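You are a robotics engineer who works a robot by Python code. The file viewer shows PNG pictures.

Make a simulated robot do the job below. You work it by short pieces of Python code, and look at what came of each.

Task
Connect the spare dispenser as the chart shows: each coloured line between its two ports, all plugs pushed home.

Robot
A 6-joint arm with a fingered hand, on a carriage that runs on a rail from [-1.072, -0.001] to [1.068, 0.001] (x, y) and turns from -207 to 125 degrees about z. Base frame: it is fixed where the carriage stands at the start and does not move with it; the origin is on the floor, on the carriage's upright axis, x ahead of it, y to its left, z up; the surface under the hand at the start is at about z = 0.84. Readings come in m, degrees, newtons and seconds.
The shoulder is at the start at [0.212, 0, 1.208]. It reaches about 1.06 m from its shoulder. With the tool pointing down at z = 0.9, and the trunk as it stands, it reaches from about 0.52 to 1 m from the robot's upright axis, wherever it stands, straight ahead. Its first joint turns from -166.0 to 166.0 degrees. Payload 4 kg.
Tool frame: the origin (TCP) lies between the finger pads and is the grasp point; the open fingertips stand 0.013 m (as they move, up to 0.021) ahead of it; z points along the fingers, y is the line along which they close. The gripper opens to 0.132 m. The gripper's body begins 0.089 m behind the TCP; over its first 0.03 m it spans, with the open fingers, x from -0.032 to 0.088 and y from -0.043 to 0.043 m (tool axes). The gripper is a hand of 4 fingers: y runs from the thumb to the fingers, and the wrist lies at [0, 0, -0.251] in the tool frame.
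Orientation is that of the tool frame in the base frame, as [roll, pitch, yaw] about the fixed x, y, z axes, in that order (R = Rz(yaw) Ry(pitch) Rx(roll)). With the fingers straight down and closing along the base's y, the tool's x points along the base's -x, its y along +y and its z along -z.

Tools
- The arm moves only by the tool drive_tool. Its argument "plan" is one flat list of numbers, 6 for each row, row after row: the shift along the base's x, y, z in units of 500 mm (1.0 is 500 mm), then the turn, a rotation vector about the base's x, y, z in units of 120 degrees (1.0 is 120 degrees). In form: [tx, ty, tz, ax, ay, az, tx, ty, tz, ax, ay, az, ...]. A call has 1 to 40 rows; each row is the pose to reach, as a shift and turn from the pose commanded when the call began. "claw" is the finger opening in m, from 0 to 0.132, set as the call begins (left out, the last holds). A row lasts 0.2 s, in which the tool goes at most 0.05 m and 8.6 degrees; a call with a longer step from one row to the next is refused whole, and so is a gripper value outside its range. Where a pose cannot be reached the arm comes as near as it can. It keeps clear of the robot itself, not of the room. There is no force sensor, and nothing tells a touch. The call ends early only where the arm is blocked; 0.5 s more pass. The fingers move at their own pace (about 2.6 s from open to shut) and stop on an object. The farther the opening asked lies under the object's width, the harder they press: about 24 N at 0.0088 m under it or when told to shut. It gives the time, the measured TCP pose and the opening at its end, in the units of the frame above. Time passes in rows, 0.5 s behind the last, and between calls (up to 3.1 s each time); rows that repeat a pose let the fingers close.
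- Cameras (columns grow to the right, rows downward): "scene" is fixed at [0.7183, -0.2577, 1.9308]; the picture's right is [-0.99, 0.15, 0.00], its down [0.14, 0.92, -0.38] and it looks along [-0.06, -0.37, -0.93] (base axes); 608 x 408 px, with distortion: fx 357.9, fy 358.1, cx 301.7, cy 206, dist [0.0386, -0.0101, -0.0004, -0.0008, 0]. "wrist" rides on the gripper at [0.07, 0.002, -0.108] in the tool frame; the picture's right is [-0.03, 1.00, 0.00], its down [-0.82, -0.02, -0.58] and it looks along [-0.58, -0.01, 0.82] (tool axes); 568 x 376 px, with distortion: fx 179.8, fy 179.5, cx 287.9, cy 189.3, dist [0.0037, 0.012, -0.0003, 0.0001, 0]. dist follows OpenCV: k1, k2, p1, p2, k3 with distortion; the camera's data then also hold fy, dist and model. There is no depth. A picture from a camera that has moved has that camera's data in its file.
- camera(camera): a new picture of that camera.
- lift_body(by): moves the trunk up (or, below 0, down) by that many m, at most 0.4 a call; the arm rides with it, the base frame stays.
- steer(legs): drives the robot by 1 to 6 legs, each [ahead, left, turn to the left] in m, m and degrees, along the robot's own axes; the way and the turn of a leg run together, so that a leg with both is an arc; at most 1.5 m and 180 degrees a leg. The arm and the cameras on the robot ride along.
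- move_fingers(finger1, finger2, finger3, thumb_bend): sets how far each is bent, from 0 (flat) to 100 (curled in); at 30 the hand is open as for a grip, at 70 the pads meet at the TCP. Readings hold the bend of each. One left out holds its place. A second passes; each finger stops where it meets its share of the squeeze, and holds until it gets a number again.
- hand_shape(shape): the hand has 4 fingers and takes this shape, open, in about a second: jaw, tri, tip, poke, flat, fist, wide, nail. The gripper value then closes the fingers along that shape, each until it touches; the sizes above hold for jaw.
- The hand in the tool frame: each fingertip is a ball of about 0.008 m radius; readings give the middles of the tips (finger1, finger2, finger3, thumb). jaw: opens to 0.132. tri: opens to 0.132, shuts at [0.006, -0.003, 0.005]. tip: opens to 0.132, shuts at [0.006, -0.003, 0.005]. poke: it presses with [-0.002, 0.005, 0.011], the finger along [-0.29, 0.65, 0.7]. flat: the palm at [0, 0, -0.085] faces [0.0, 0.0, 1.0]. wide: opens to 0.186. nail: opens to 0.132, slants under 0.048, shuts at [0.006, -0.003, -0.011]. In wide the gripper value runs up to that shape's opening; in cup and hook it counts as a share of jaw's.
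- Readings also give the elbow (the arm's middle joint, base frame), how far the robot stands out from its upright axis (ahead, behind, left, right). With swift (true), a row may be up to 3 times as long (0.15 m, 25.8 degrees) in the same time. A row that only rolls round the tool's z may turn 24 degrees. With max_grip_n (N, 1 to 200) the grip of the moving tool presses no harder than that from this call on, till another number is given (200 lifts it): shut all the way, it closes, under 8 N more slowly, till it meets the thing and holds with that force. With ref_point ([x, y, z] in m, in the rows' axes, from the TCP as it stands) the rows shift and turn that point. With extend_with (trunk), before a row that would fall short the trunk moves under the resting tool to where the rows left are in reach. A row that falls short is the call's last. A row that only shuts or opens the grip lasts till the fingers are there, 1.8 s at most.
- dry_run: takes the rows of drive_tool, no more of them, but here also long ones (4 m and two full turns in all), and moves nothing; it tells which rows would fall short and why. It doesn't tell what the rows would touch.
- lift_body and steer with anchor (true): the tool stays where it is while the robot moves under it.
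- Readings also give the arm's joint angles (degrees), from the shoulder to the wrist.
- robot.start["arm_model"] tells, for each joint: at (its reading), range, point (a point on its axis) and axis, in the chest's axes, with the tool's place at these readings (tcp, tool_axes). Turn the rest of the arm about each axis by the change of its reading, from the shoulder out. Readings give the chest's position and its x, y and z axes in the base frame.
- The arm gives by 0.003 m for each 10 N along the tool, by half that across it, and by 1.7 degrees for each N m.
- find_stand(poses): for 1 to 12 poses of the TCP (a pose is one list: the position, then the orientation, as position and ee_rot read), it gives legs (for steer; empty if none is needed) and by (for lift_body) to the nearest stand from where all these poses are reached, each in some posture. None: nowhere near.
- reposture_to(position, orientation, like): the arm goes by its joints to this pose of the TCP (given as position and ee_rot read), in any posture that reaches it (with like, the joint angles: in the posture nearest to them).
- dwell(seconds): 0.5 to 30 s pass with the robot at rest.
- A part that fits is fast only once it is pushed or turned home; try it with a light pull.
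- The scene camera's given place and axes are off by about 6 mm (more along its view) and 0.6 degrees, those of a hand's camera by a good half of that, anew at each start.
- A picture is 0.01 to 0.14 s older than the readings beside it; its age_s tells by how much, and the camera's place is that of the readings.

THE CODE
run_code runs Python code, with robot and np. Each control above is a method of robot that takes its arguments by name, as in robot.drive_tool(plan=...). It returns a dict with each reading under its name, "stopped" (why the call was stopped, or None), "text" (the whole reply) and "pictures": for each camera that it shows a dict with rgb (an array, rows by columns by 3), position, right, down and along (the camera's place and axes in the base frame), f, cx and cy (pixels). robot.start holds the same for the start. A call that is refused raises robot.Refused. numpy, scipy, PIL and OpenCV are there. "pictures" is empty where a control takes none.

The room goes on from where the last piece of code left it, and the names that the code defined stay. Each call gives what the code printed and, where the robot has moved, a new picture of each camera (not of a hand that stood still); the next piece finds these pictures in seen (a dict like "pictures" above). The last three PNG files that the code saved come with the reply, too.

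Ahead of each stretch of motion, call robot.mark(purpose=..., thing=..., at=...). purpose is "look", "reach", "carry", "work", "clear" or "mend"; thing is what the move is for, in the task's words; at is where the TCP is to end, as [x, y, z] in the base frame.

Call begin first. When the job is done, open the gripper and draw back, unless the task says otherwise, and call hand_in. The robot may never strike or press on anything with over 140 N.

Request:
begin()

```text
The code runs in /workdir/runs/start0.
clock: 0.0
position: [0.2737, -0.5261, 1.1083]
ee_rot: [-179.9, -0.5, 179.7]
width: 0.1319
shape: jaw
bend: [30.0, 30.0, 30.0, 30.0]
fingertips: [[0.017, 0.0745, 0.0052], [-0.0182, 0.074, 0.0049], [-0.018, -0.0742, 0.0052], [0.0184, -0.0735, 0.0048]]
joint angles: [83.1, 25.3, 0.0, 105.2, -0.5, 49.5, -172.5]
elbow: [0.2372, -0.2132, 1.577]
trunk travel left (down, up): [-0.522, 0.106]
robot x, y, heading: [-0.0004, 0.0031, 0.1]
stands out: [1.298, 1.302, 0.238, 0.609]
chest position: [0.211, -0.001, 1.2078]
chest axes: [[1.0, 0.0, 0.0], [0.0, 1.0, 0.0], [0.0, 0.0, 1.0]]
at 0 s; pictures: scene, wrist
```

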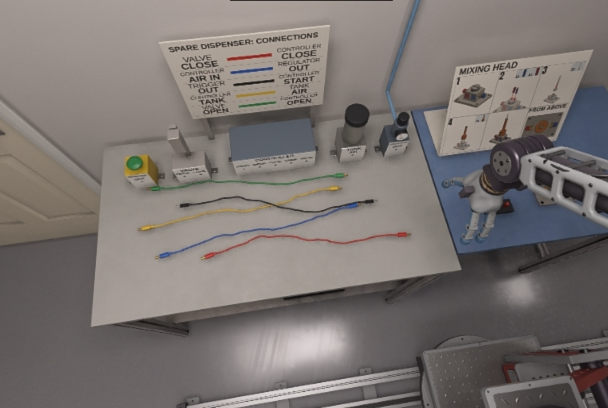

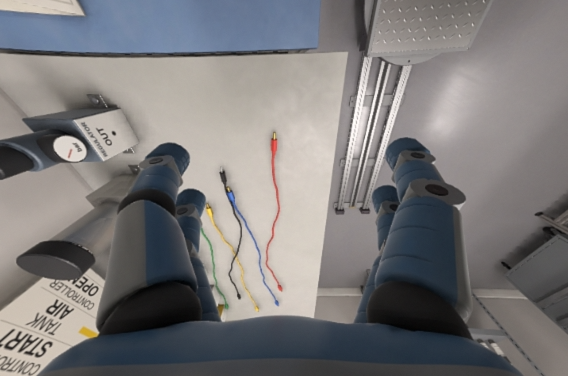

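```python
from PIL import Image
import cv2, json
s=robot.start
for k,v in s.items():
    if k not in('pictures','text'): print(k,v)
for k,v in s['pictures'].items():
    print(k,{a:b for a,b in v.items() if a!='rgb'})
def crop(img,box,sc,name):
    im=Image.fromarray(img).crop(box); im=im.resize((im.width*sc,im.height*sc),Image.LANCZOS); im.save(name)
sc=s['pictures']['scene']['rgb']
crop(sc,(150,15,350,125),6,'a.png')
crop(sc,(110,100,430,270),5,'b.png')
crop(s['pictures']['wrist']['rgb'],(0,50,330,376),4,'c.png')
```

```text
stopped None
clock 0.0
position [0.2737, -0.5261, 1.1083]
ee_rot [-179.9, -0.5, 179.7]
width 0.1319
shape jaw
bend [30.0, 30.0, 30.0, 30.0]
fingertips [[0.017, 0.0745, 0.0052], [-0.0182, 0.074, 0.0049], [-0.018, -0.0742, 0.0052], [0.0184, -0.0735, 0.0048]]
joint angles [83.1, 25.3, 0.0, 105.2, -0.5, 49.5, -172.5]
elbow [0.2372, -0.2132, 1.577]
trunk travel left (down, up) [-0.522, 0.106]
robot x, y, heading [-0.0004, 0.0031, 0.1]
stands out [1.298, 1.302, 0.238, 0.609]
chest position [0.211, -0.001, 1.2078]
chest axes [[1.0, 0.0, 0.0], [0.0, 1.0, 0.0], [0.0, 0.0, 1.0]]
arm_model {'at': [83.13, 25.35, 0.0, 105.19, -0.54, 49.47, -172.46], 'range': [[-164.0, 164.0], [-84.0, 118.0], [0.0, 0.0], [2.0, 147.0], [-164.0, 164.0], [-115.0, 115.0], [-172.0, 172.0]], 'point': [[0.0, 0.0, -0.1625], [0.0, 0.0, 0.0], [0.0065, -0.0541, 0.115], [0.0261, -0.2161, 0.366], [0.0401, -0.3328, 0.3183], [0.0634, -0.5257, 0.1521], [0.0629, -0.5258, 0.0821]], 'axis': [[0.0, 0.0, -1.0], [0.9928, 0.1197, 0.0], [0.0, 0.0, 0.0], [0.9928, 0.1197, 0.0], [0.091, -0.7545, -0.6499], [0.992, 0.1257, -0.0071], [-0.0071, -0.0009, -1.0]], 'slides': [False, False, False, False, False, False, False], 'tcp': [0.0616, -0.5259, -0.0992], 'tool_axes': [[-1.0, 0.0056, 0.0071], [0.0056, 1.0, -0.0009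], [-0.0071, -0.0009, -1.0]]}
scene {'position': array([ 0.7183, -0.2577,  1.9308]), 'right': array([-0.9879,  0.155 ,  0.    ]), 'down': array([ 0.1437,  0.9154, -0.3762]), 'along': array([-0.0583, -0.3716, -0.9266]), 'f': 357.9, 'cx': 301.7, 'cy': 206.0, 'fy': 358.1, 'dist': array([ 0.0386, -0.0101, -0.0004, -0.0008,  0.    ]), 'model': 'radial', 'age_s': 0.086}
wrist {'position': array([ 0.2053, -0.5231,  1.2173]), 'right': array([3.080e-02, 9.995e-01, 3.000e-04]), 'down': array([ 0.8201, -0.0254,  0.5717]), 'along': array([ 0.5714, -0.0173, -0.8205]), 'f': 179.8, 'cx': 287.9, 'cy': 189.3, 'fy': 179.5, 'dist': array([ 0.0037,  0.012 , -0.0003,  0.0001,  0.    ]), 'model': 'radial', 'age_s': 0.116}
at 0 s; pictures: a.png, b.png, c.png
```

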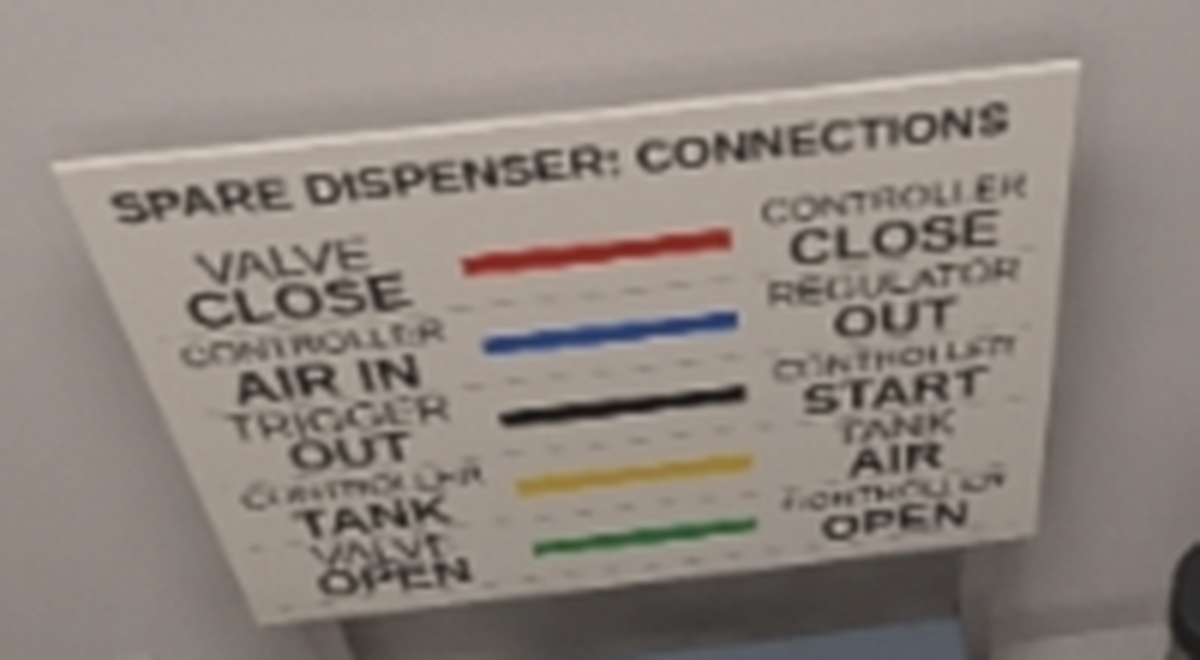

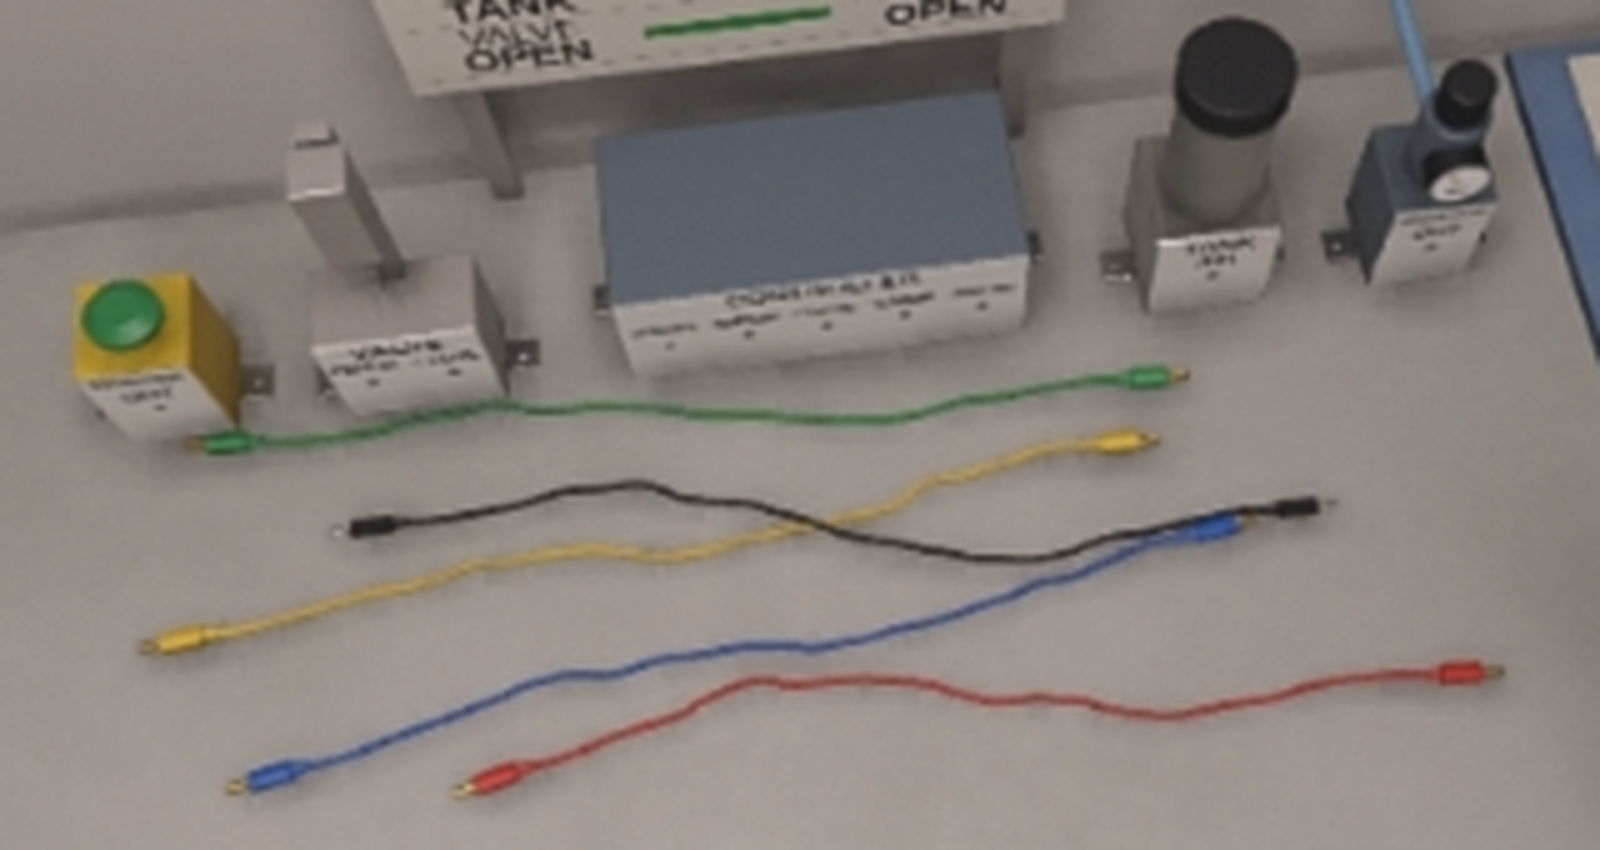

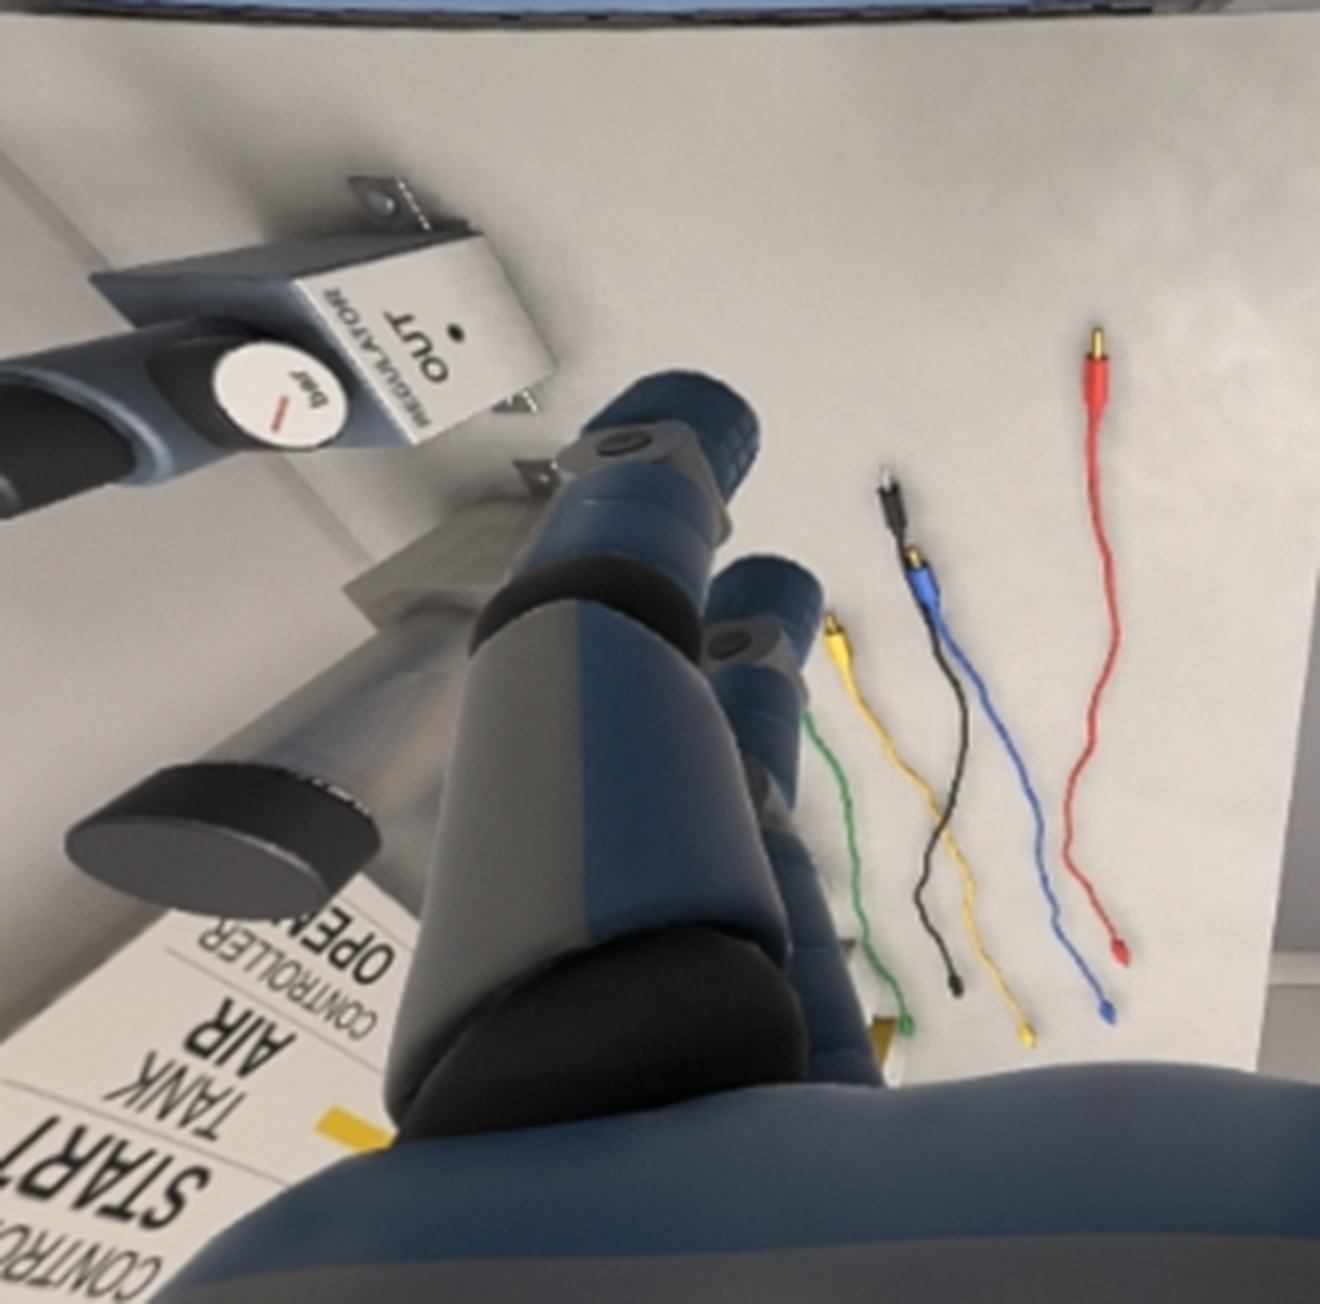

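```python
from scipy.spatial.transform import Rotation as Rot
def Kof(c): return np.array([[c['f'],0,c['cx']],[0,c.get('fy',c['f']),c['cy']],[0,0,1.]])
def Rof(c):
    M=np.array([c['right'],c['down'],c['along']],float).T
    u,_,vt=np.linalg.svd(M); return u@vt
def ray(c,uv):
    p=cv2.undistortPoints(np.array([[uv]],float),Kof(c),np.array(c['dist'],float))[0,0]
    d=Rof(c)@np.array([p[0],p[1],1.]); return d/np.linalg.norm(d)
def onplane(c,uv,val,ax=2):
    d=ray(c,uv); o=np.array(c['position']); return o+d*(val-o[ax])/d[ax]
def proj(c,P):
    P=np.atleast_2d(np.array(P,float)); Q=(P-np.array(c['position']))@Rof(c)
    uv,_=cv2.projectPoints(Q,np.zeros(3),np.zeros(3),Kof(c),np.array(c['dist'],float)); return uv[:,0,:].squeeze()
def tri(obs):
    A=np.zeros((3,3));b=np.zeros(3)
    for c,uv in obs:
        d=ray(c,uv);M=np.eye(3)-np.outer(d,d);A+=M;b+=M@np.array(c['position'])
    P=np.linalg.solve(A,b); return P,[np.round(proj(c,P)-np.array(uv),2) for c,uv in obs]
def avg(cam,n=8):
    ps=[robot.camera(camera=cam)['pictures'][cam] for i in range(n)]
    c=dict(ps[-1]); c['f32']=np.mean([p['rgb'].astype(np.float32) for p in ps],0); c['rgb']=np.clip(c['f32']+.5,0,255).astype(np.uint8)
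    return c
def zoom(c,box,sc,name,marks=(),grid=10):
    img=c['rgb'] if isinstance(c,dict) else c
    x0,y0,x1,y1=box
    M=np.array([[sc,0,-x0*sc],[0,sc,-y0*sc]],float)  # zoomed px = (orig-x0)*sc
    im=cv2.warpAffine(img,M,((x1-x0)*sc,(y1-y0)*sc),flags=cv2.INTER_CUBIC)
    if grid:
        for x in range(-(-x0//grid)*grid,x1,grid):
            cv2.line(im,((x-x0)*sc,0),((x-x0)*sc,8),(255,0,255),1); cv2.putText(im,str(x),((x-x0)*sc+2,18),0,0.35,(255,0,255),1)
        for y in range(-(-y0//grid)*grid,y1,grid):
            cv2.line(im,(0,(y-y0)*sc),(8,(y-y0)*sc),(255,0,255),1); cv2.putText(im,str(y),(10,(y-y0)*sc+4),0,0.35,(255,0,255),1)
    for m in marks:
        cv2.drawMarker(im,(int(round((m[0]-x0)*sc)),int(round((m[1]-y0)*sc))),(0,255,255),cv2.MARKER_CROSS,9,1)
    Image.fromarray(im).save(name)
r=robot.camera(camera='scene'); print(r['text'])
S0=avg('scene',16); W0=avg('wrist',8)
zoom(S0,(115,135,235,205),12,'a.png')
zoom(S0,(220,135,330,195),13,'b.png')
zoom(S0,(320,125,430,245),10,'c.png')
print(robot.camera(camera='scene')['clock'] if 'clock' in r else r.keys())
```

```text
taken
dict_keys(['stopped', 'text', 'taken', 'pictures'])
at 0 s; pictures: a.png, b.png, c.png
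```

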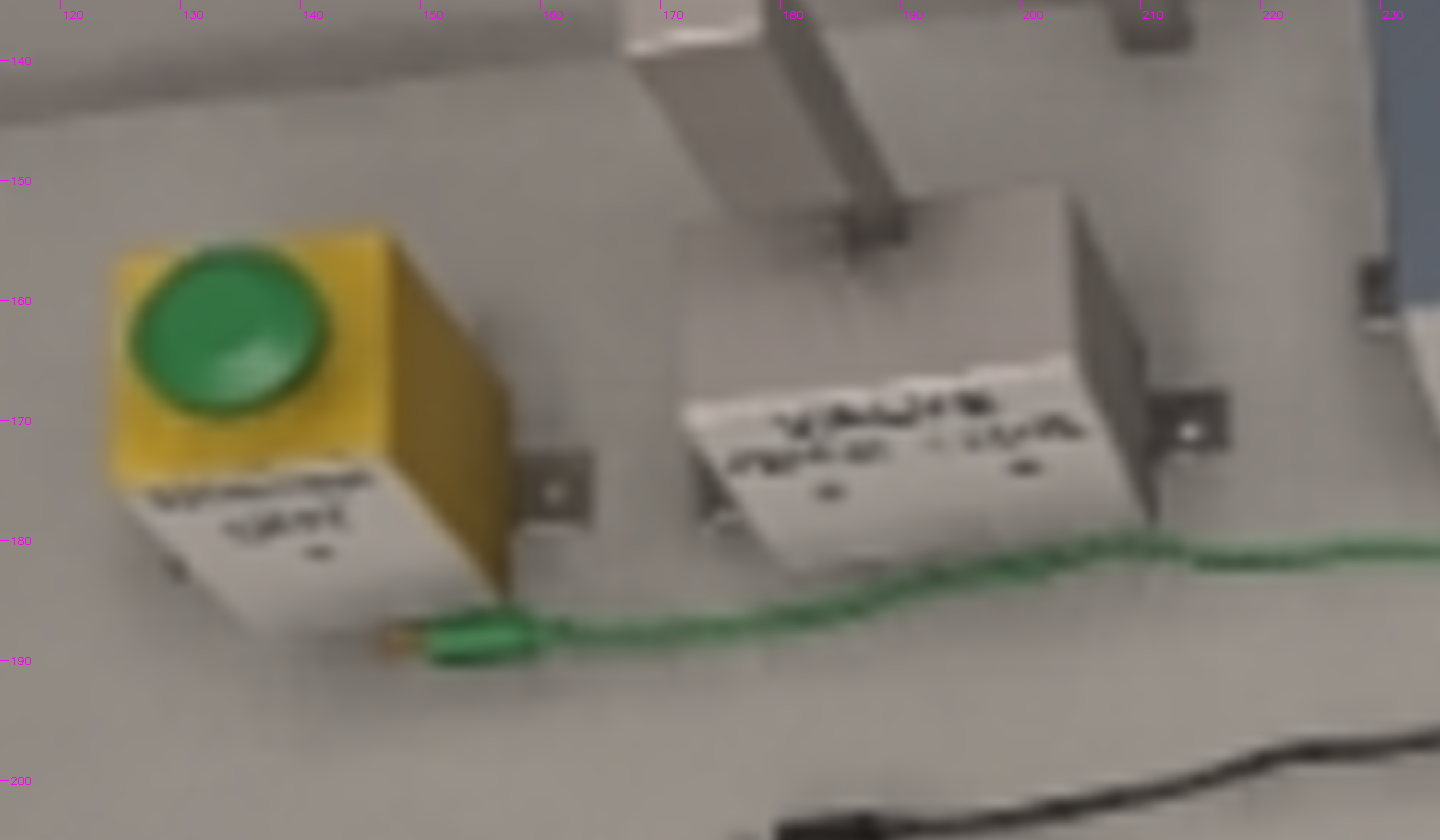

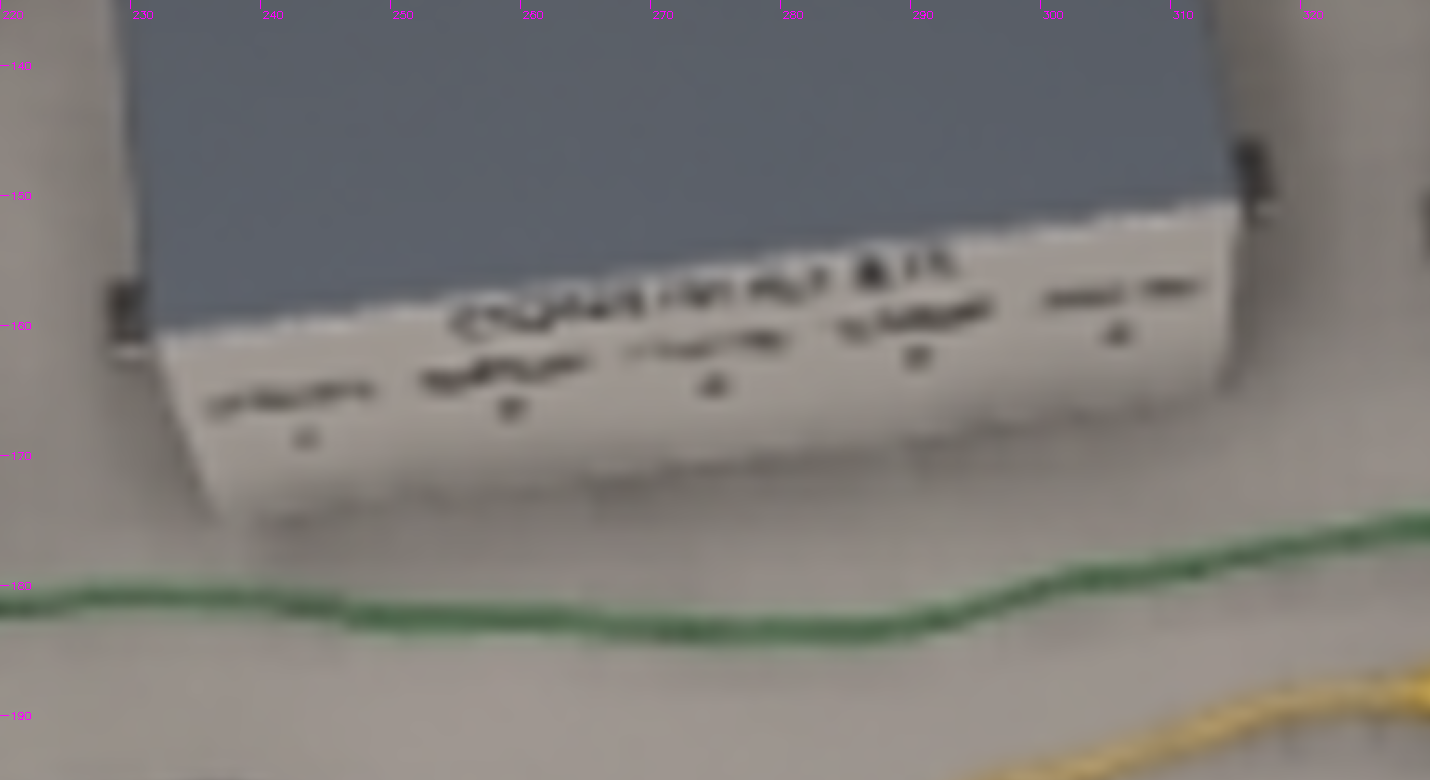

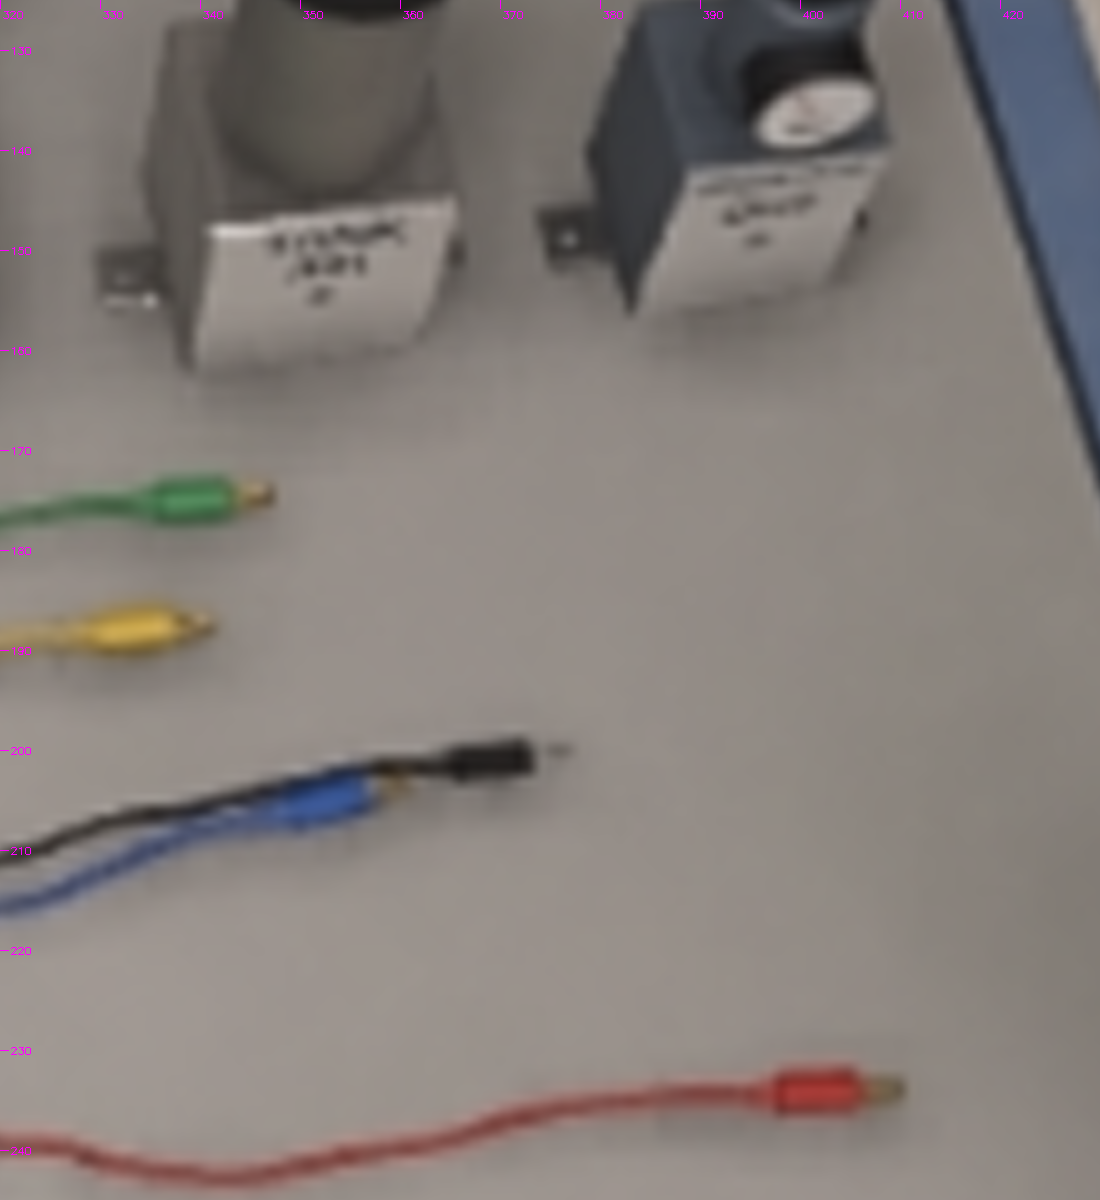

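```python
zoom(W0,(60,85,160,185),10,'a.png')
zoom(W0,(195,120,295,225),10,'b.png')
zoom(S0,(130,190,230,270),12,'c.png')
```

```text
at 0 s; pictures: a.png, b.png, c.png
```

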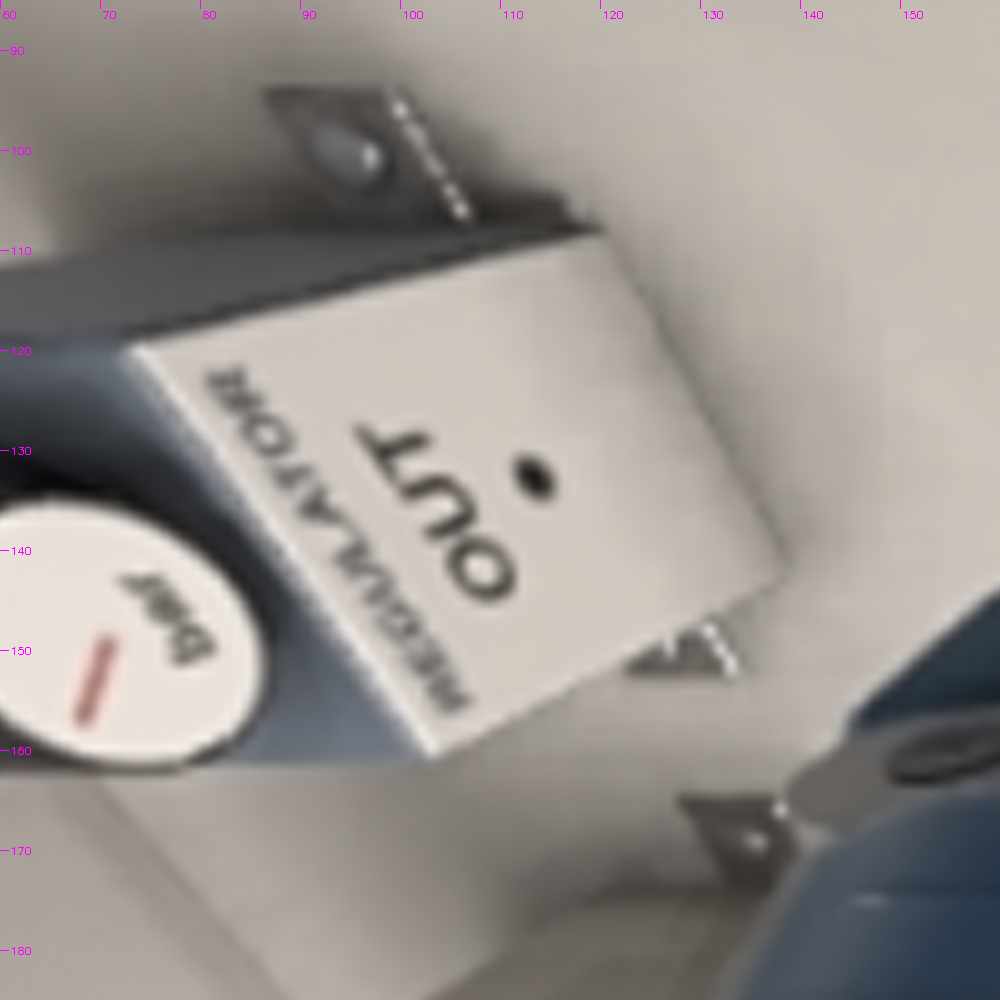

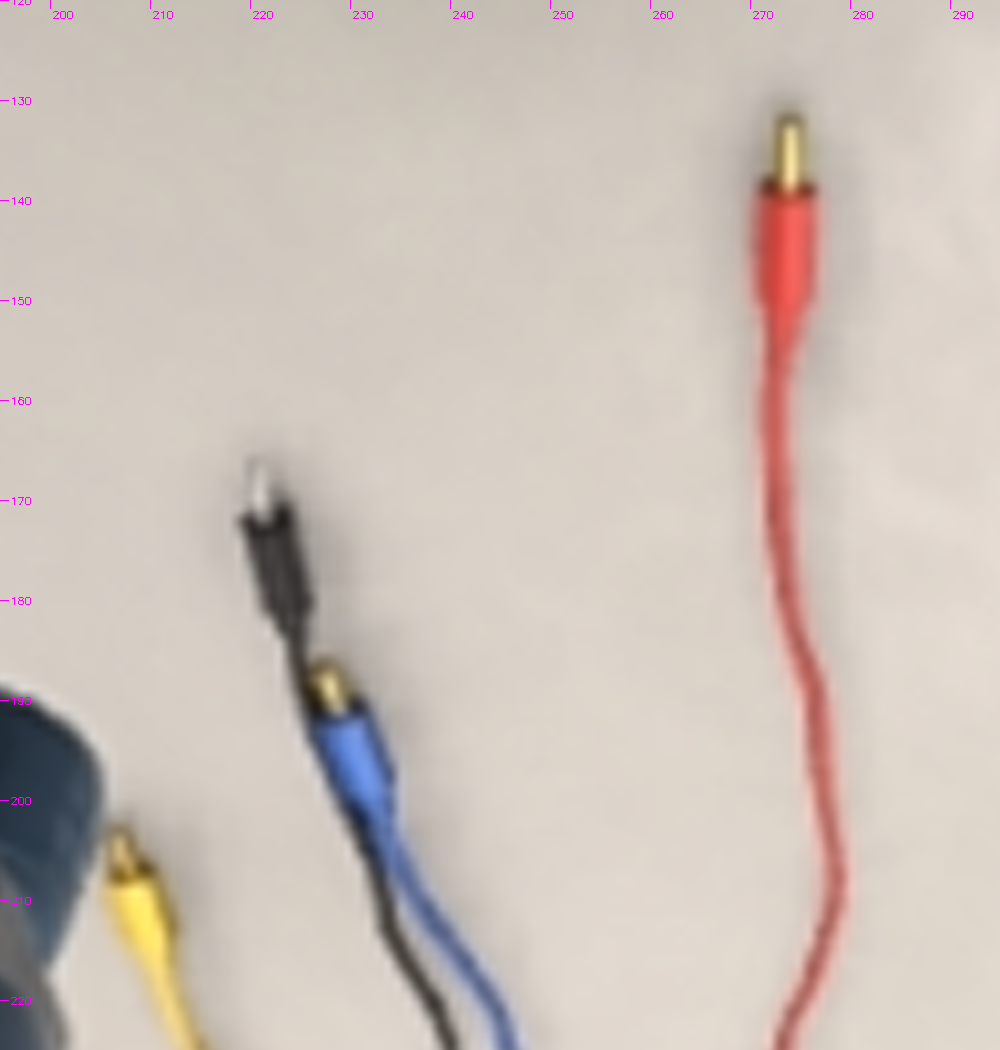

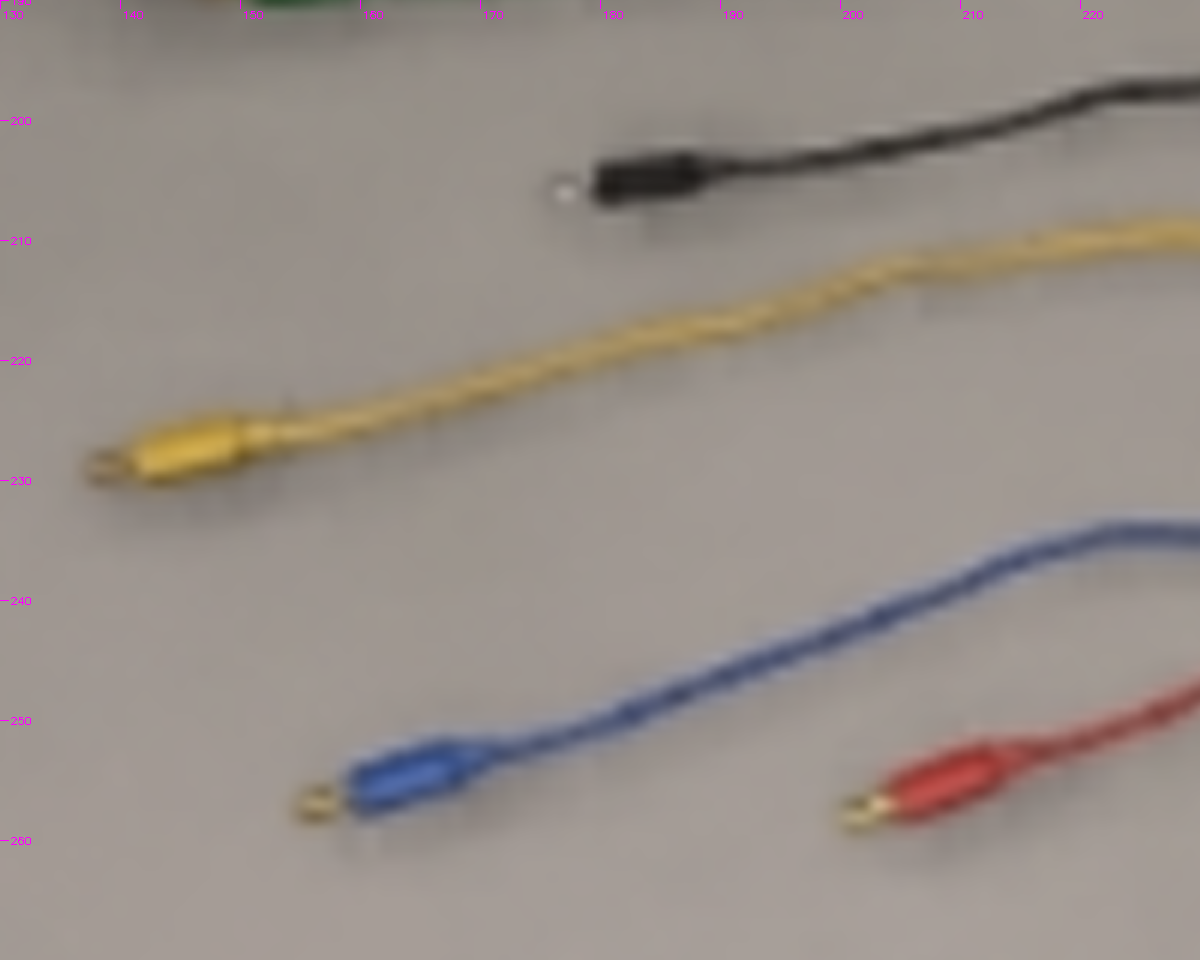

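```python
np.set_printoptions(precision=4,suppress=True,linewidth=150)
for n,a,b in [('regport',(395.8,148.9),(113.4,132.7)),('regTL',(388.8,142.2),(103.2,161)),('regTR',(408.8,139.8),(73,119.6)),('regBL',(383.6,156.6),(139.2,142)),('regBR',(402.7,154.3),(120.4,108.1)),
  ('redtip',(410.4,233.8),(274,131.5)),('redfront',(405.8,234),(273.8,138.8)),('blkfront',(373.3,200.6),(221.6,171.2)),('bluefront',(357,204.3),(228.8,191)),('yelfront',(337.5,187.6),(208,207.5))]:
    print(n,*tri([(S0,a),(W0,b)]))
Z=0.84
for n,a in [('trigBR',(157.5,185)),('trigBL',(135.5,187.8)),('valveBL',(181,183)),('valveBR',(211.2,178.8)),('ctlBL',(236.6,175.4)),('ctlBR',(314,165.3)),('tankBL',(339.2,162)),('tankBR',(361.6,159.2)),('regBL',(383.6,156.6)),('regBR',(402.7,154.3))]:
    print(n,onplane(S0,a,Z))
pl={'red':[((410.4,233.8),(396.5,234.3)),((200,258),(213.5,253.5))],
 'blue':[((361,203.2),(347.5,206)),((154.4,257.3),(168.5,253.6))],
 'black':[((377.3,200),(364.5,201.4)),((175.5,206),(188.5,204.3))],
 'yellow':[((341.5,187.4),(328.5,188.3)),((137,229.2),(150.5,226.7))],
 'green':[((347.4,174.4),(334.3,175.4)),((146.3,188.5),(159.5,187.9))]}
for k,v in pl.items():
    for t,b in v:
        T=onplane(S0,t,Z+.006);B=onplane(S0,b,Z+.006);d=T-B
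        print(k,T,B,np.linalg.norm(d).round(4),np.degrees(np.arctan2(d[1],d[0])).round(1))
for a in [(91,326),(461,269),(410,112),(105,146)]: print(onplane(S0,a,Z))
```

```text
regport [ 0.3033 -0.8395  0.8826] [array([ 0.64, -1.6 ]), array([4.43, 0.78])]
regTL [ 0.3377 -0.8417  0.9283] [array([ 0.62, -1.47]), array([4.31, 0.44])]
regTR [ 0.2708 -0.8402  0.9291] [array([ 0.88, -1.61]), array([6.35, 1.56])]
regBL [ 0.3361 -0.8406  0.8384] [array([ 0.45, -1.55]), array([3.4 , 0.39])]
regBR [ 0.2695 -0.8369  0.843 ] [array([ 0.63, -1.67]), array([4.48, 1.08])]
redtip [ 0.3211 -0.5528  0.8328] [array([-0.51, -1.  ]), array([ 1.56, -0.56])]
redfront [ 0.3362 -0.5541  0.8344] [array([-0.51, -1.05]), array([ 1.6 , -0.55])]
blkfront [ 0.4113 -0.6837  0.8372] [array([-0.13, -1.44]), array([ 2.09, -0.31])]
bluefront [ 0.4681 -0.6782  0.8395] [array([-0.15, -1.45]), array([ 1.93, -0.37])]
yelfront [ 0.5199 -0.7463  0.8418] [array([ 0.01, -1.31]), array([ 1.74, -0.3 ])]
trigBR [ 1.1145 -0.8448  0.84  ]
trigBL [ 1.186  -0.8454  0.84  ]
valveBL [ 1.0373 -0.8403  0.84  ]
valveBR [ 0.9367 -0.8407  0.84  ]
ctlBL [ 0.8509 -0.8404  0.84  ]
ctlBR [ 0.5843 -0.8381  0.84  ]
tankBL [ 0.4961 -0.8372  0.84  ]
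tankBR [ 0.4173 -0.8359  0.84  ]
regBL [ 0.3397 -0.834   0.84  ]
regBR [ 0.2721 -0.8324  0.84  ]
red [ 0.3251 -0.5458  0.846 ] [ 0.3688 -0.5509  0.846 ] 0.0439 173.3
red [ 0.9859 -0.5707  0.846 ] [ 0.9442 -0.5784  0.846 ] 0.0424 10.4
blue [ 0.4564 -0.6724  0.846 ] [ 0.5021 -0.6695  0.846 ] 0.0458 -176.4
blue [ 1.123  -0.5949  0.846 ] [ 1.0805 -0.5999  0.846 ] 0.0427 6.6
black [ 0.4011 -0.6752  0.846 ] [ 0.4437 -0.6769  0.846 ] 0.0426 177.8
black [ 1.0557 -0.7564  0.846 ] [ 1.014  -0.7559  0.846 ] 0.0417 -0.6
yellow [ 0.5083 -0.7384  0.846 ] [ 0.5518 -0.7418  0.846 ] 0.0436 175.4
yellow [ 1.1765 -0.6952  0.846 ] [ 1.135  -0.6971  0.846 ] 0.0416 2.5
green [ 0.4791 -0.7829  0.846 ] [ 0.5236 -0.7861  0.846 ] 0.0447 175.9
green [ 1.1486 -0.8342  0.846 ] [ 1.1059 -0.8298  0.846 ] 0.0429 -5.9
[ 1.301  -0.4231  0.84  ]
[ 0.2018 -0.415   0.84  ]
[ 0.2006 -1.0001  0.84  ]
[ 1.2912 -1.0239  0.84  ]
at 0 s; pictures: none, as the robot has not moved
```

```python
from scipy.optimize import least_squares
am=s['arm_model']
def fk(q):
    R=np.eye(3);p=np.zeros(3);pts=[]
    for i in range(7):
        a=np.array(am['axis'][i],float); pt=np.array(am['point'][i],float)
        pts.append(R@pt+p)
        if np.linalg.norm(a)<.5: continue
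        Ri=Rot.from_rotvec(a/np.linalg.norm(a)*np.radians(q[i]-am['at'][i])).as_matrix()
        p=p+R@(pt-Ri@pt); R=R@Ri
    return R@np.array(am['tcp'])+p, R@np.array(am['tool_axes']).T, pts
def ik(P,R,X,hd,q0,cz=1.208):
    Rh=Rot.from_euler('z',hd,degrees=True).as_matrix(); c=np.array([X,0,cz])+Rh@np.array([.212,0,0])
    Pl=Rh.T@(np.array(P)-c); Rl=Rh.T@R
    def f(x):
        p,r,_=fk([x[0],x[1],0,*x[2:]]); return np.r_[p-Pl,0.3*Rot.from_matrix(r@Rl.T).as_rotvec()]
    o=least_squares(f,[q0[0],q0[1],*q0[3:]]); x=o.x
    return np.array([x[0],x[1],0,*x[2:]]),np.abs(o.fun).max()
def Rtool(az,t):
    # plug points along azimuth az (deg); hand leans back by t, camera on the cable side
    F=np.array([np.cos(np.radians(az)),np.sin(np.radians(az)),0]);U=np.array([0,0,1.]);t=np.radians(t)
    z=-U*np.cos(t)+F*np.sin(t); x=-F*np.cos(t)-U*np.sin(t); return np.array([x,np.cross(z,x),z]).T
def eul(R): return list(Rot.from_matrix(R).as_euler('xyz',degrees=True))
ports={'trig':1.15,'vopen':1.012,'vclose':.962,'start':.818,'copen':.768,'cclose':.718,'ctank':.668,'airin':.618,'tank':.457,'reg':.305}
t=28
poses=[('P'+k,[x,-.82,.885],Rtool(-90,t)) for k,x in ports.items() if k in('trig','copen','reg')]
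poses+=[('redR',[.355,-.555,.848],Rtool(173,t)),('greenR',[.51,-.79,.848],Rtool(176,t)),('redL',[.955,-.58,.848],Rtool(10,t)),('yelL',[1.145,-.70,.848],Rtool(3,t)),('blueL',[1.09,-.6,.848],Rtool(7,t)),('blkL',[1.025,-.76,.848],Rtool(0,t))]
print(robot.find_stand(poses=[list(p)+eul(R) for n,p,R in poses])['text'])
for X,hd in[(.62,-90),(.55,-70)]:
    print(X,hd)
    for n,p,R in poses:
        az=np.degrees(np.arctan2(-R[1,0],-R[0,0]))
        q,e=ik(p,R,X,hd,[90+hd,30,0,90,0,50,-170+(-az)%360*(1 if (-az)%360<300 else 0)]); print(n,q.round(0),round(e,4))
zoom(S0,(380,290,608,408),5,'a.png')
zoom(S0,(430,120,608,260),6,'b.png')
```

```text
legs: [[0.4489, 0.0005, 0.0], [0.0, 0.0, -30.0]]
by: -0.2
0.62 -90
Ptrig [-47.  69.   0.  62. -37.  35. -15.] 0.0
Pcopen [ -17.   50.    0.  111.   45.  -11. -119.] 0.0
Preg [  33.   55.    0.   97. -105.  -15.  -14.] 0.0
redR [  22.   51.    0.  130. -107.   28.   92.] 0.0
greenR [ -1.  59.   0.  95. -48.  39.  46.] 0.0
redL [ -29.   52.    0.  121.   96.   26. -254.] 0.0
yelL [ -39.   64.    0.   83.   56.   27. -192.] 0.0
blueL [ -41.   56.    0.  105.   84.   23. -226.] 0.0
blkL [ -28.   62.    0.   88.   58.   29. -203.] 0.0
0.55 -70
Ptrig [-26.  70.   0.  59. -35.  36. -17.] 0.0
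Pcopen [   4.   51.    0.  109.   49.  -10. -124.] 0.0
Preg [  52.   56.    0.   94. -111.  -16.   -8.] 0.0
redR [  42.   51.    0.  128. -103.   28.   88.] 0.0
greenR [ 20.  60.   0.  92. -46.  40.  44.] 0.0
redL [  -8.   52.    0.  119.   92.   26. -251.] 0.0
yelL [ -19.   64.    0.   80.   53.   28. -191.] 0.0
blueL [ -20.   56.    0.  103.   81.   23. -223.] 0.0
blkL [  -7.   63.    0.   85.   55.   31. -201.] 0.0
at 0 s; pictures: scene, wrist, a.png, b.png
```

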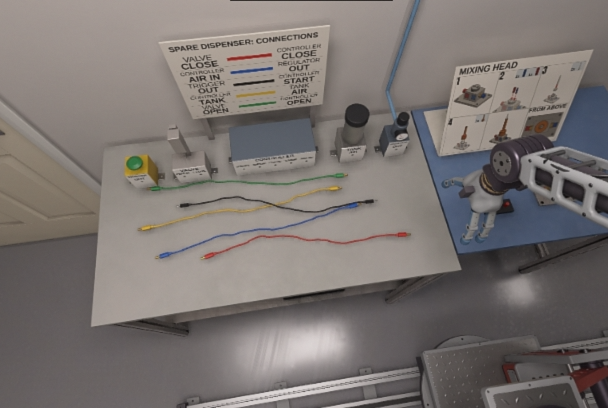

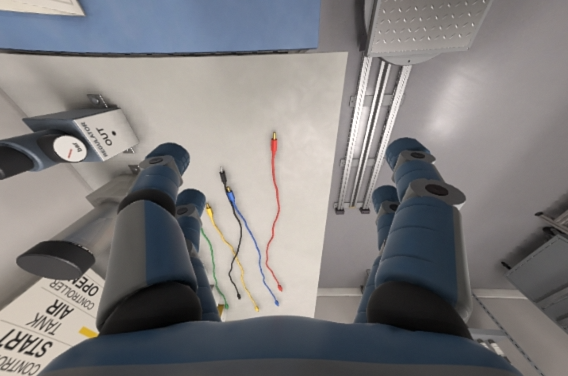

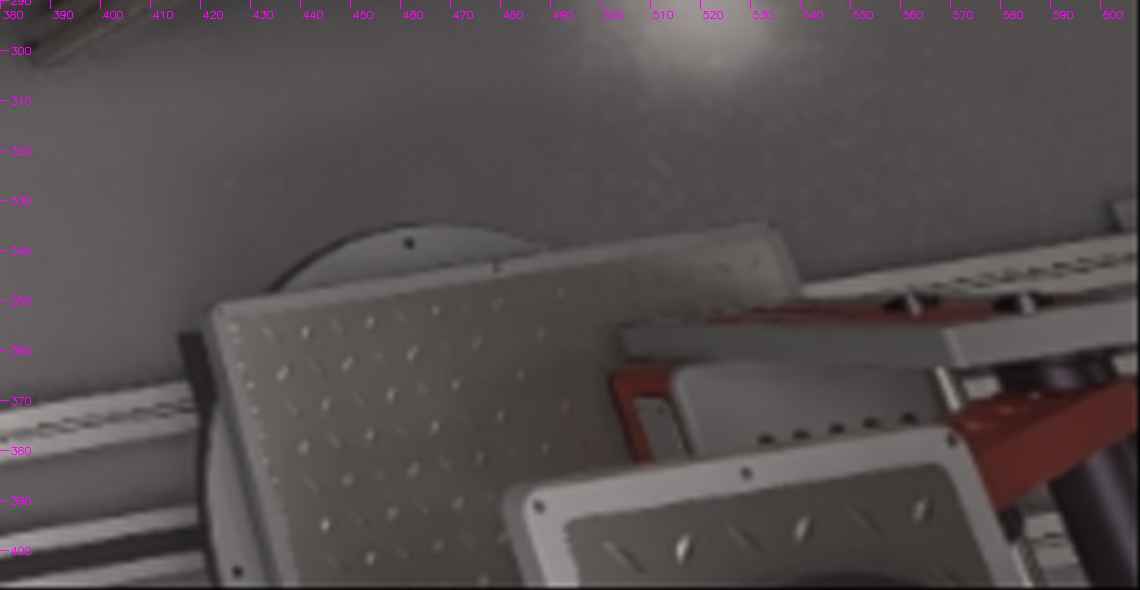

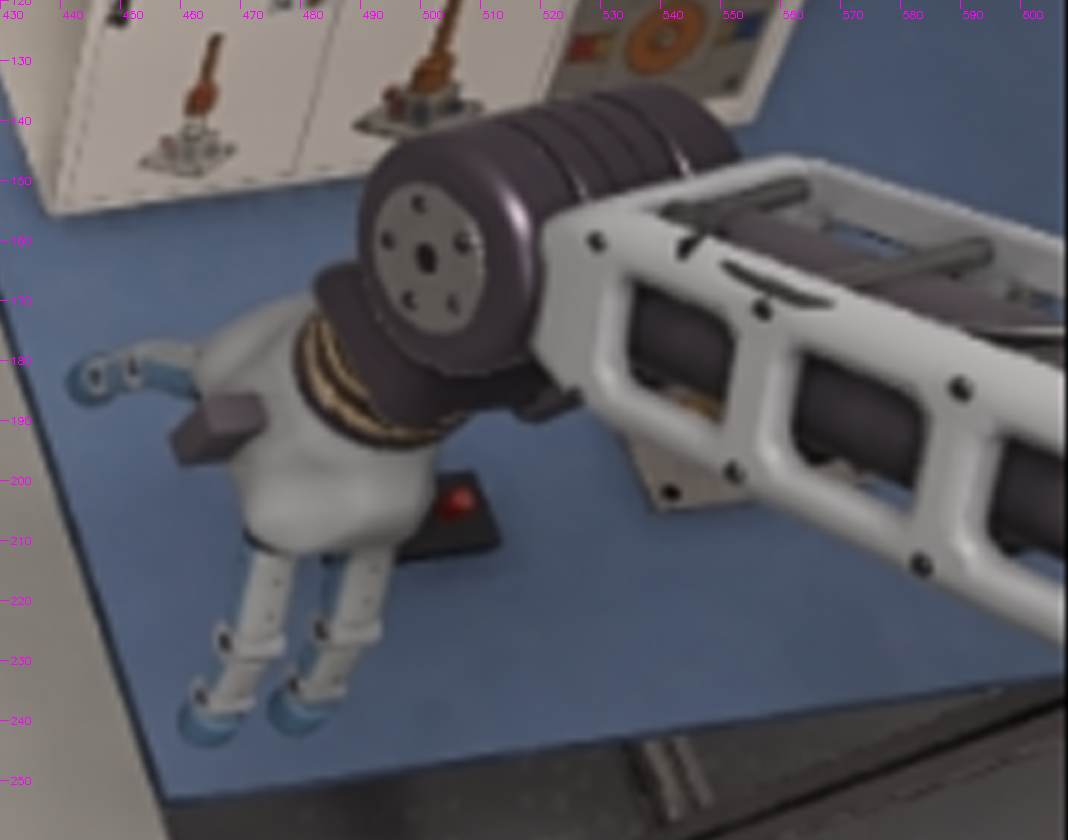

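```python
L1=np.linalg.norm(am['point'][3]);L2=np.linalg.norm(np.array(am['point'][5])-am['point'][3]);print(L1,L2)
def ik2(P,R,X,hd,cz):
    best=None
    Rh=Rot.from_euler('z',hd,degrees=True).as_matrix(); c=np.array([X,0,cz])+Rh@np.array([.212,0,0])
    w=Rh.T@(np.array(P)-R[:,2]*.251-c); j1=-np.degrees(np.arctan2(w[1],w[0]))
    az=np.degrees(np.arctan2(-R[1,0],-R[0,0])); az=az-360 if az>90 else az
    q,e=ik(P,R,X,hd,[j1,45,0,70,0,60,-89.3-j1+hd-az],cz); return q,e
def table(X,hd,cz,t):
    print('stand',X,hd,cz,t)
    ps=[('P'+k,[ports[k],-.82,.885],Rtool(-90,t)) for k in('trig','vopen','copen','airin','reg')]
    ps+=[('redR',[.355,-.555,.848],Rtool(173,t)),('greenR',[.51,-.79,.848],Rtool(176,t)),('redL',[.955,-.58,.848],Rtool(10,t)),('yelL',[1.145,-.70,.848],Rtool(3,t)),('blueL',[1.09,-.6,.848],Rtool(7,t)),('blkL',[1.025,-.76,.848],Rtool(0,t)),('grnL',[.9,-.77,.848],Rtool(-15,t))]
    for n,p,R in ps:
        q,e=ik2(p,R,X,hd,cz); print('  ',n,q.round(0),round(e,4))
table(.55,-70,1.0,22);table(.5,-70,.9,22);table(.45,-45,.95,22)
print(onplane(S0,(459,193),1.25),onplane(S0,(474,188),1.25))
```

```text
0.4258361421955633 0.3781489918008509
stand 0.55 -70 1.0 22
   Ptrig [-25.  57.   0.  52. -18.  57. -37.] 0.0
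   Pvopen [-16.  43.   0.  80. -20.  41. -41.] 0.0
   Pcopen [  5.  30.   0. 104. -13.  26. -64.] 0.0
   Pairin [ 21.  28.   0. 107.   0.  23. -91.] 0.0
   Preg [  51.   38.    0.   89.   19.   36. -135.] 0.0
   redR [ 45.  20.   0. 130. -44.  31.  20.] 0.0
   greenR [ 22.  38.   0.  94. -28.  52.  21.] 0.0
   redL [ -11.   25.    0.  120.   40.   33. -192.] 0.0
   yelL [ -20.   46.    0.   79.   25.   44. -160.] 0.0
   blueL [ -22.   34.    0.  103.   33.   34. -171.] 0.0
   blkL [  -9.   43.    0.   85.   28.   44. -170.] 0.0
   grnL [   1.   36.    0.   99.   31.   37. -170.] 0.0
stand 0.5 -70 0.9 22
   Ptrig [-28.  69.   0.  11. -16.  84. -43.] 0.0037
   Pvopen [-20.  42.   0.  65. -17.  57. -43.] 0.0
   Pcopen [ -0.  25.   0.  95. -12.  40. -62.] 0.0
   Pairin [ 15.  21.   0. 101.  -3.  36. -83.] 0.0
   Preg [  47.   29.    0.   89.   14.   44. -125.] 0.0
   redR [ 39.   7.   0. 128. -31.  45.  10.] 0.0
   greenR [ 17.  31.   0.  90. -24.  64.  19.] 0.0
   redL [ -16.   19.    0.  110.   29.   44. -174.] 0.0
   yelL [ -23.   45.    0.   65.   20.   57. -149.] 0.0
   blueL [ -26.   31.    0.   91.   24.   47. -156.] 0.0
   blkL [ -13.   40.    0.   73.   22.   56. -158.] 0.0
   grnL [  -3.   31.    0.   90.   24.   47. -156.] 0.0
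stand 0.45 -45 0.95 22
   Ptrig [  1.  73.   0.  11. -15.  79. -46.] 0.0057
   Pvopen [  9.  48.   0.  62. -16.  53. -47.] 0.0
   Pcopen [ 29.  32.   0.  90. -10.  37. -67.] 0.0
   Pairin [ 43.  30.   0.  95.  -1.  33. -87.] 0.0
   Preg [  72.   39.    0.   79.   14.   44. -126.] 0.0
   redR [ 65.  18.   0. 122. -34.  41.  13.] 0.0
   greenR [ 45.  41.   0.  81. -25.  62.  17.] 0.0
   redL [  15.   26.    0.  108.   31.   42. -182.] 0.0
   yelL [   6.   51.    0.   62.   21.   56. -154.] 0.0
   blueL [   4.   36.    0.   90.   26.   44. -164.] 0.0
   blkL [  17.   47.    0.   69.   24.   56. -163.] 0.0
   grnL [  26.   39.    0.   85.   25.   46. -162.] 0.0
[ 0.3491 -0.5089  1.25  ] [ 0.3151 -0.515   1.25  ]
at 0 s; pictures: none, as the robot has not moved
```

```python
for z in(.8,.9,.95,1.0):
    print(z,onplane(S0,(481,388),z),onplane(S0,(575,374),z))
for z in(.1,.2,.3): print(z,onplane(S0,(421,351),z),onplane(S0,(535,335),z))
zoom(W0,(300,0,568,230),5,'a.png')
ps=[([1.15,-.82,.885],Rtool(-90,22)),([.305,-.82,.885],Rtool(-90,22)),([1.145,-.7,.848],Rtool(3,22)),([.955,-.58,.848],Rtool(10,22)),([.355,-.555,.848],Rtool(173,22))]
print(robot.find_stand(poses=[list(p)+eul(R) for p,R in ps])['text'])
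```

```text
0.8 [ 0.2374 -0.0921  0.8   ] [-0.0336 -0.0883  0.8   ]
0.9 [ 0.2799 -0.1067  0.9   ] [ 0.0329 -0.1033  0.9   ]
0.95 [ 0.3012 -0.1141  0.95  ] [ 0.0662 -0.1108  0.95  ]
1.0 [ 0.3224 -0.1214  1.    ] [ 0.0994 -0.1182  1.    ]
0.1 [ 0.1623 -0.1776  0.1   ] [-0.3894 -0.1671  0.1   ]
0.2 [ 0.1927 -0.182   0.2   ] [-0.3289 -0.172   0.2   ]
0.3 [ 0.223  -0.1864  0.3   ] [-0.2684 -0.177   0.3   ]
legs: [[0.5989, 0.0007, 0.0], [0.0, 0.0, -60.0]]
by: -0.1
at 0 s; pictures: scene, wrist, a.png
```

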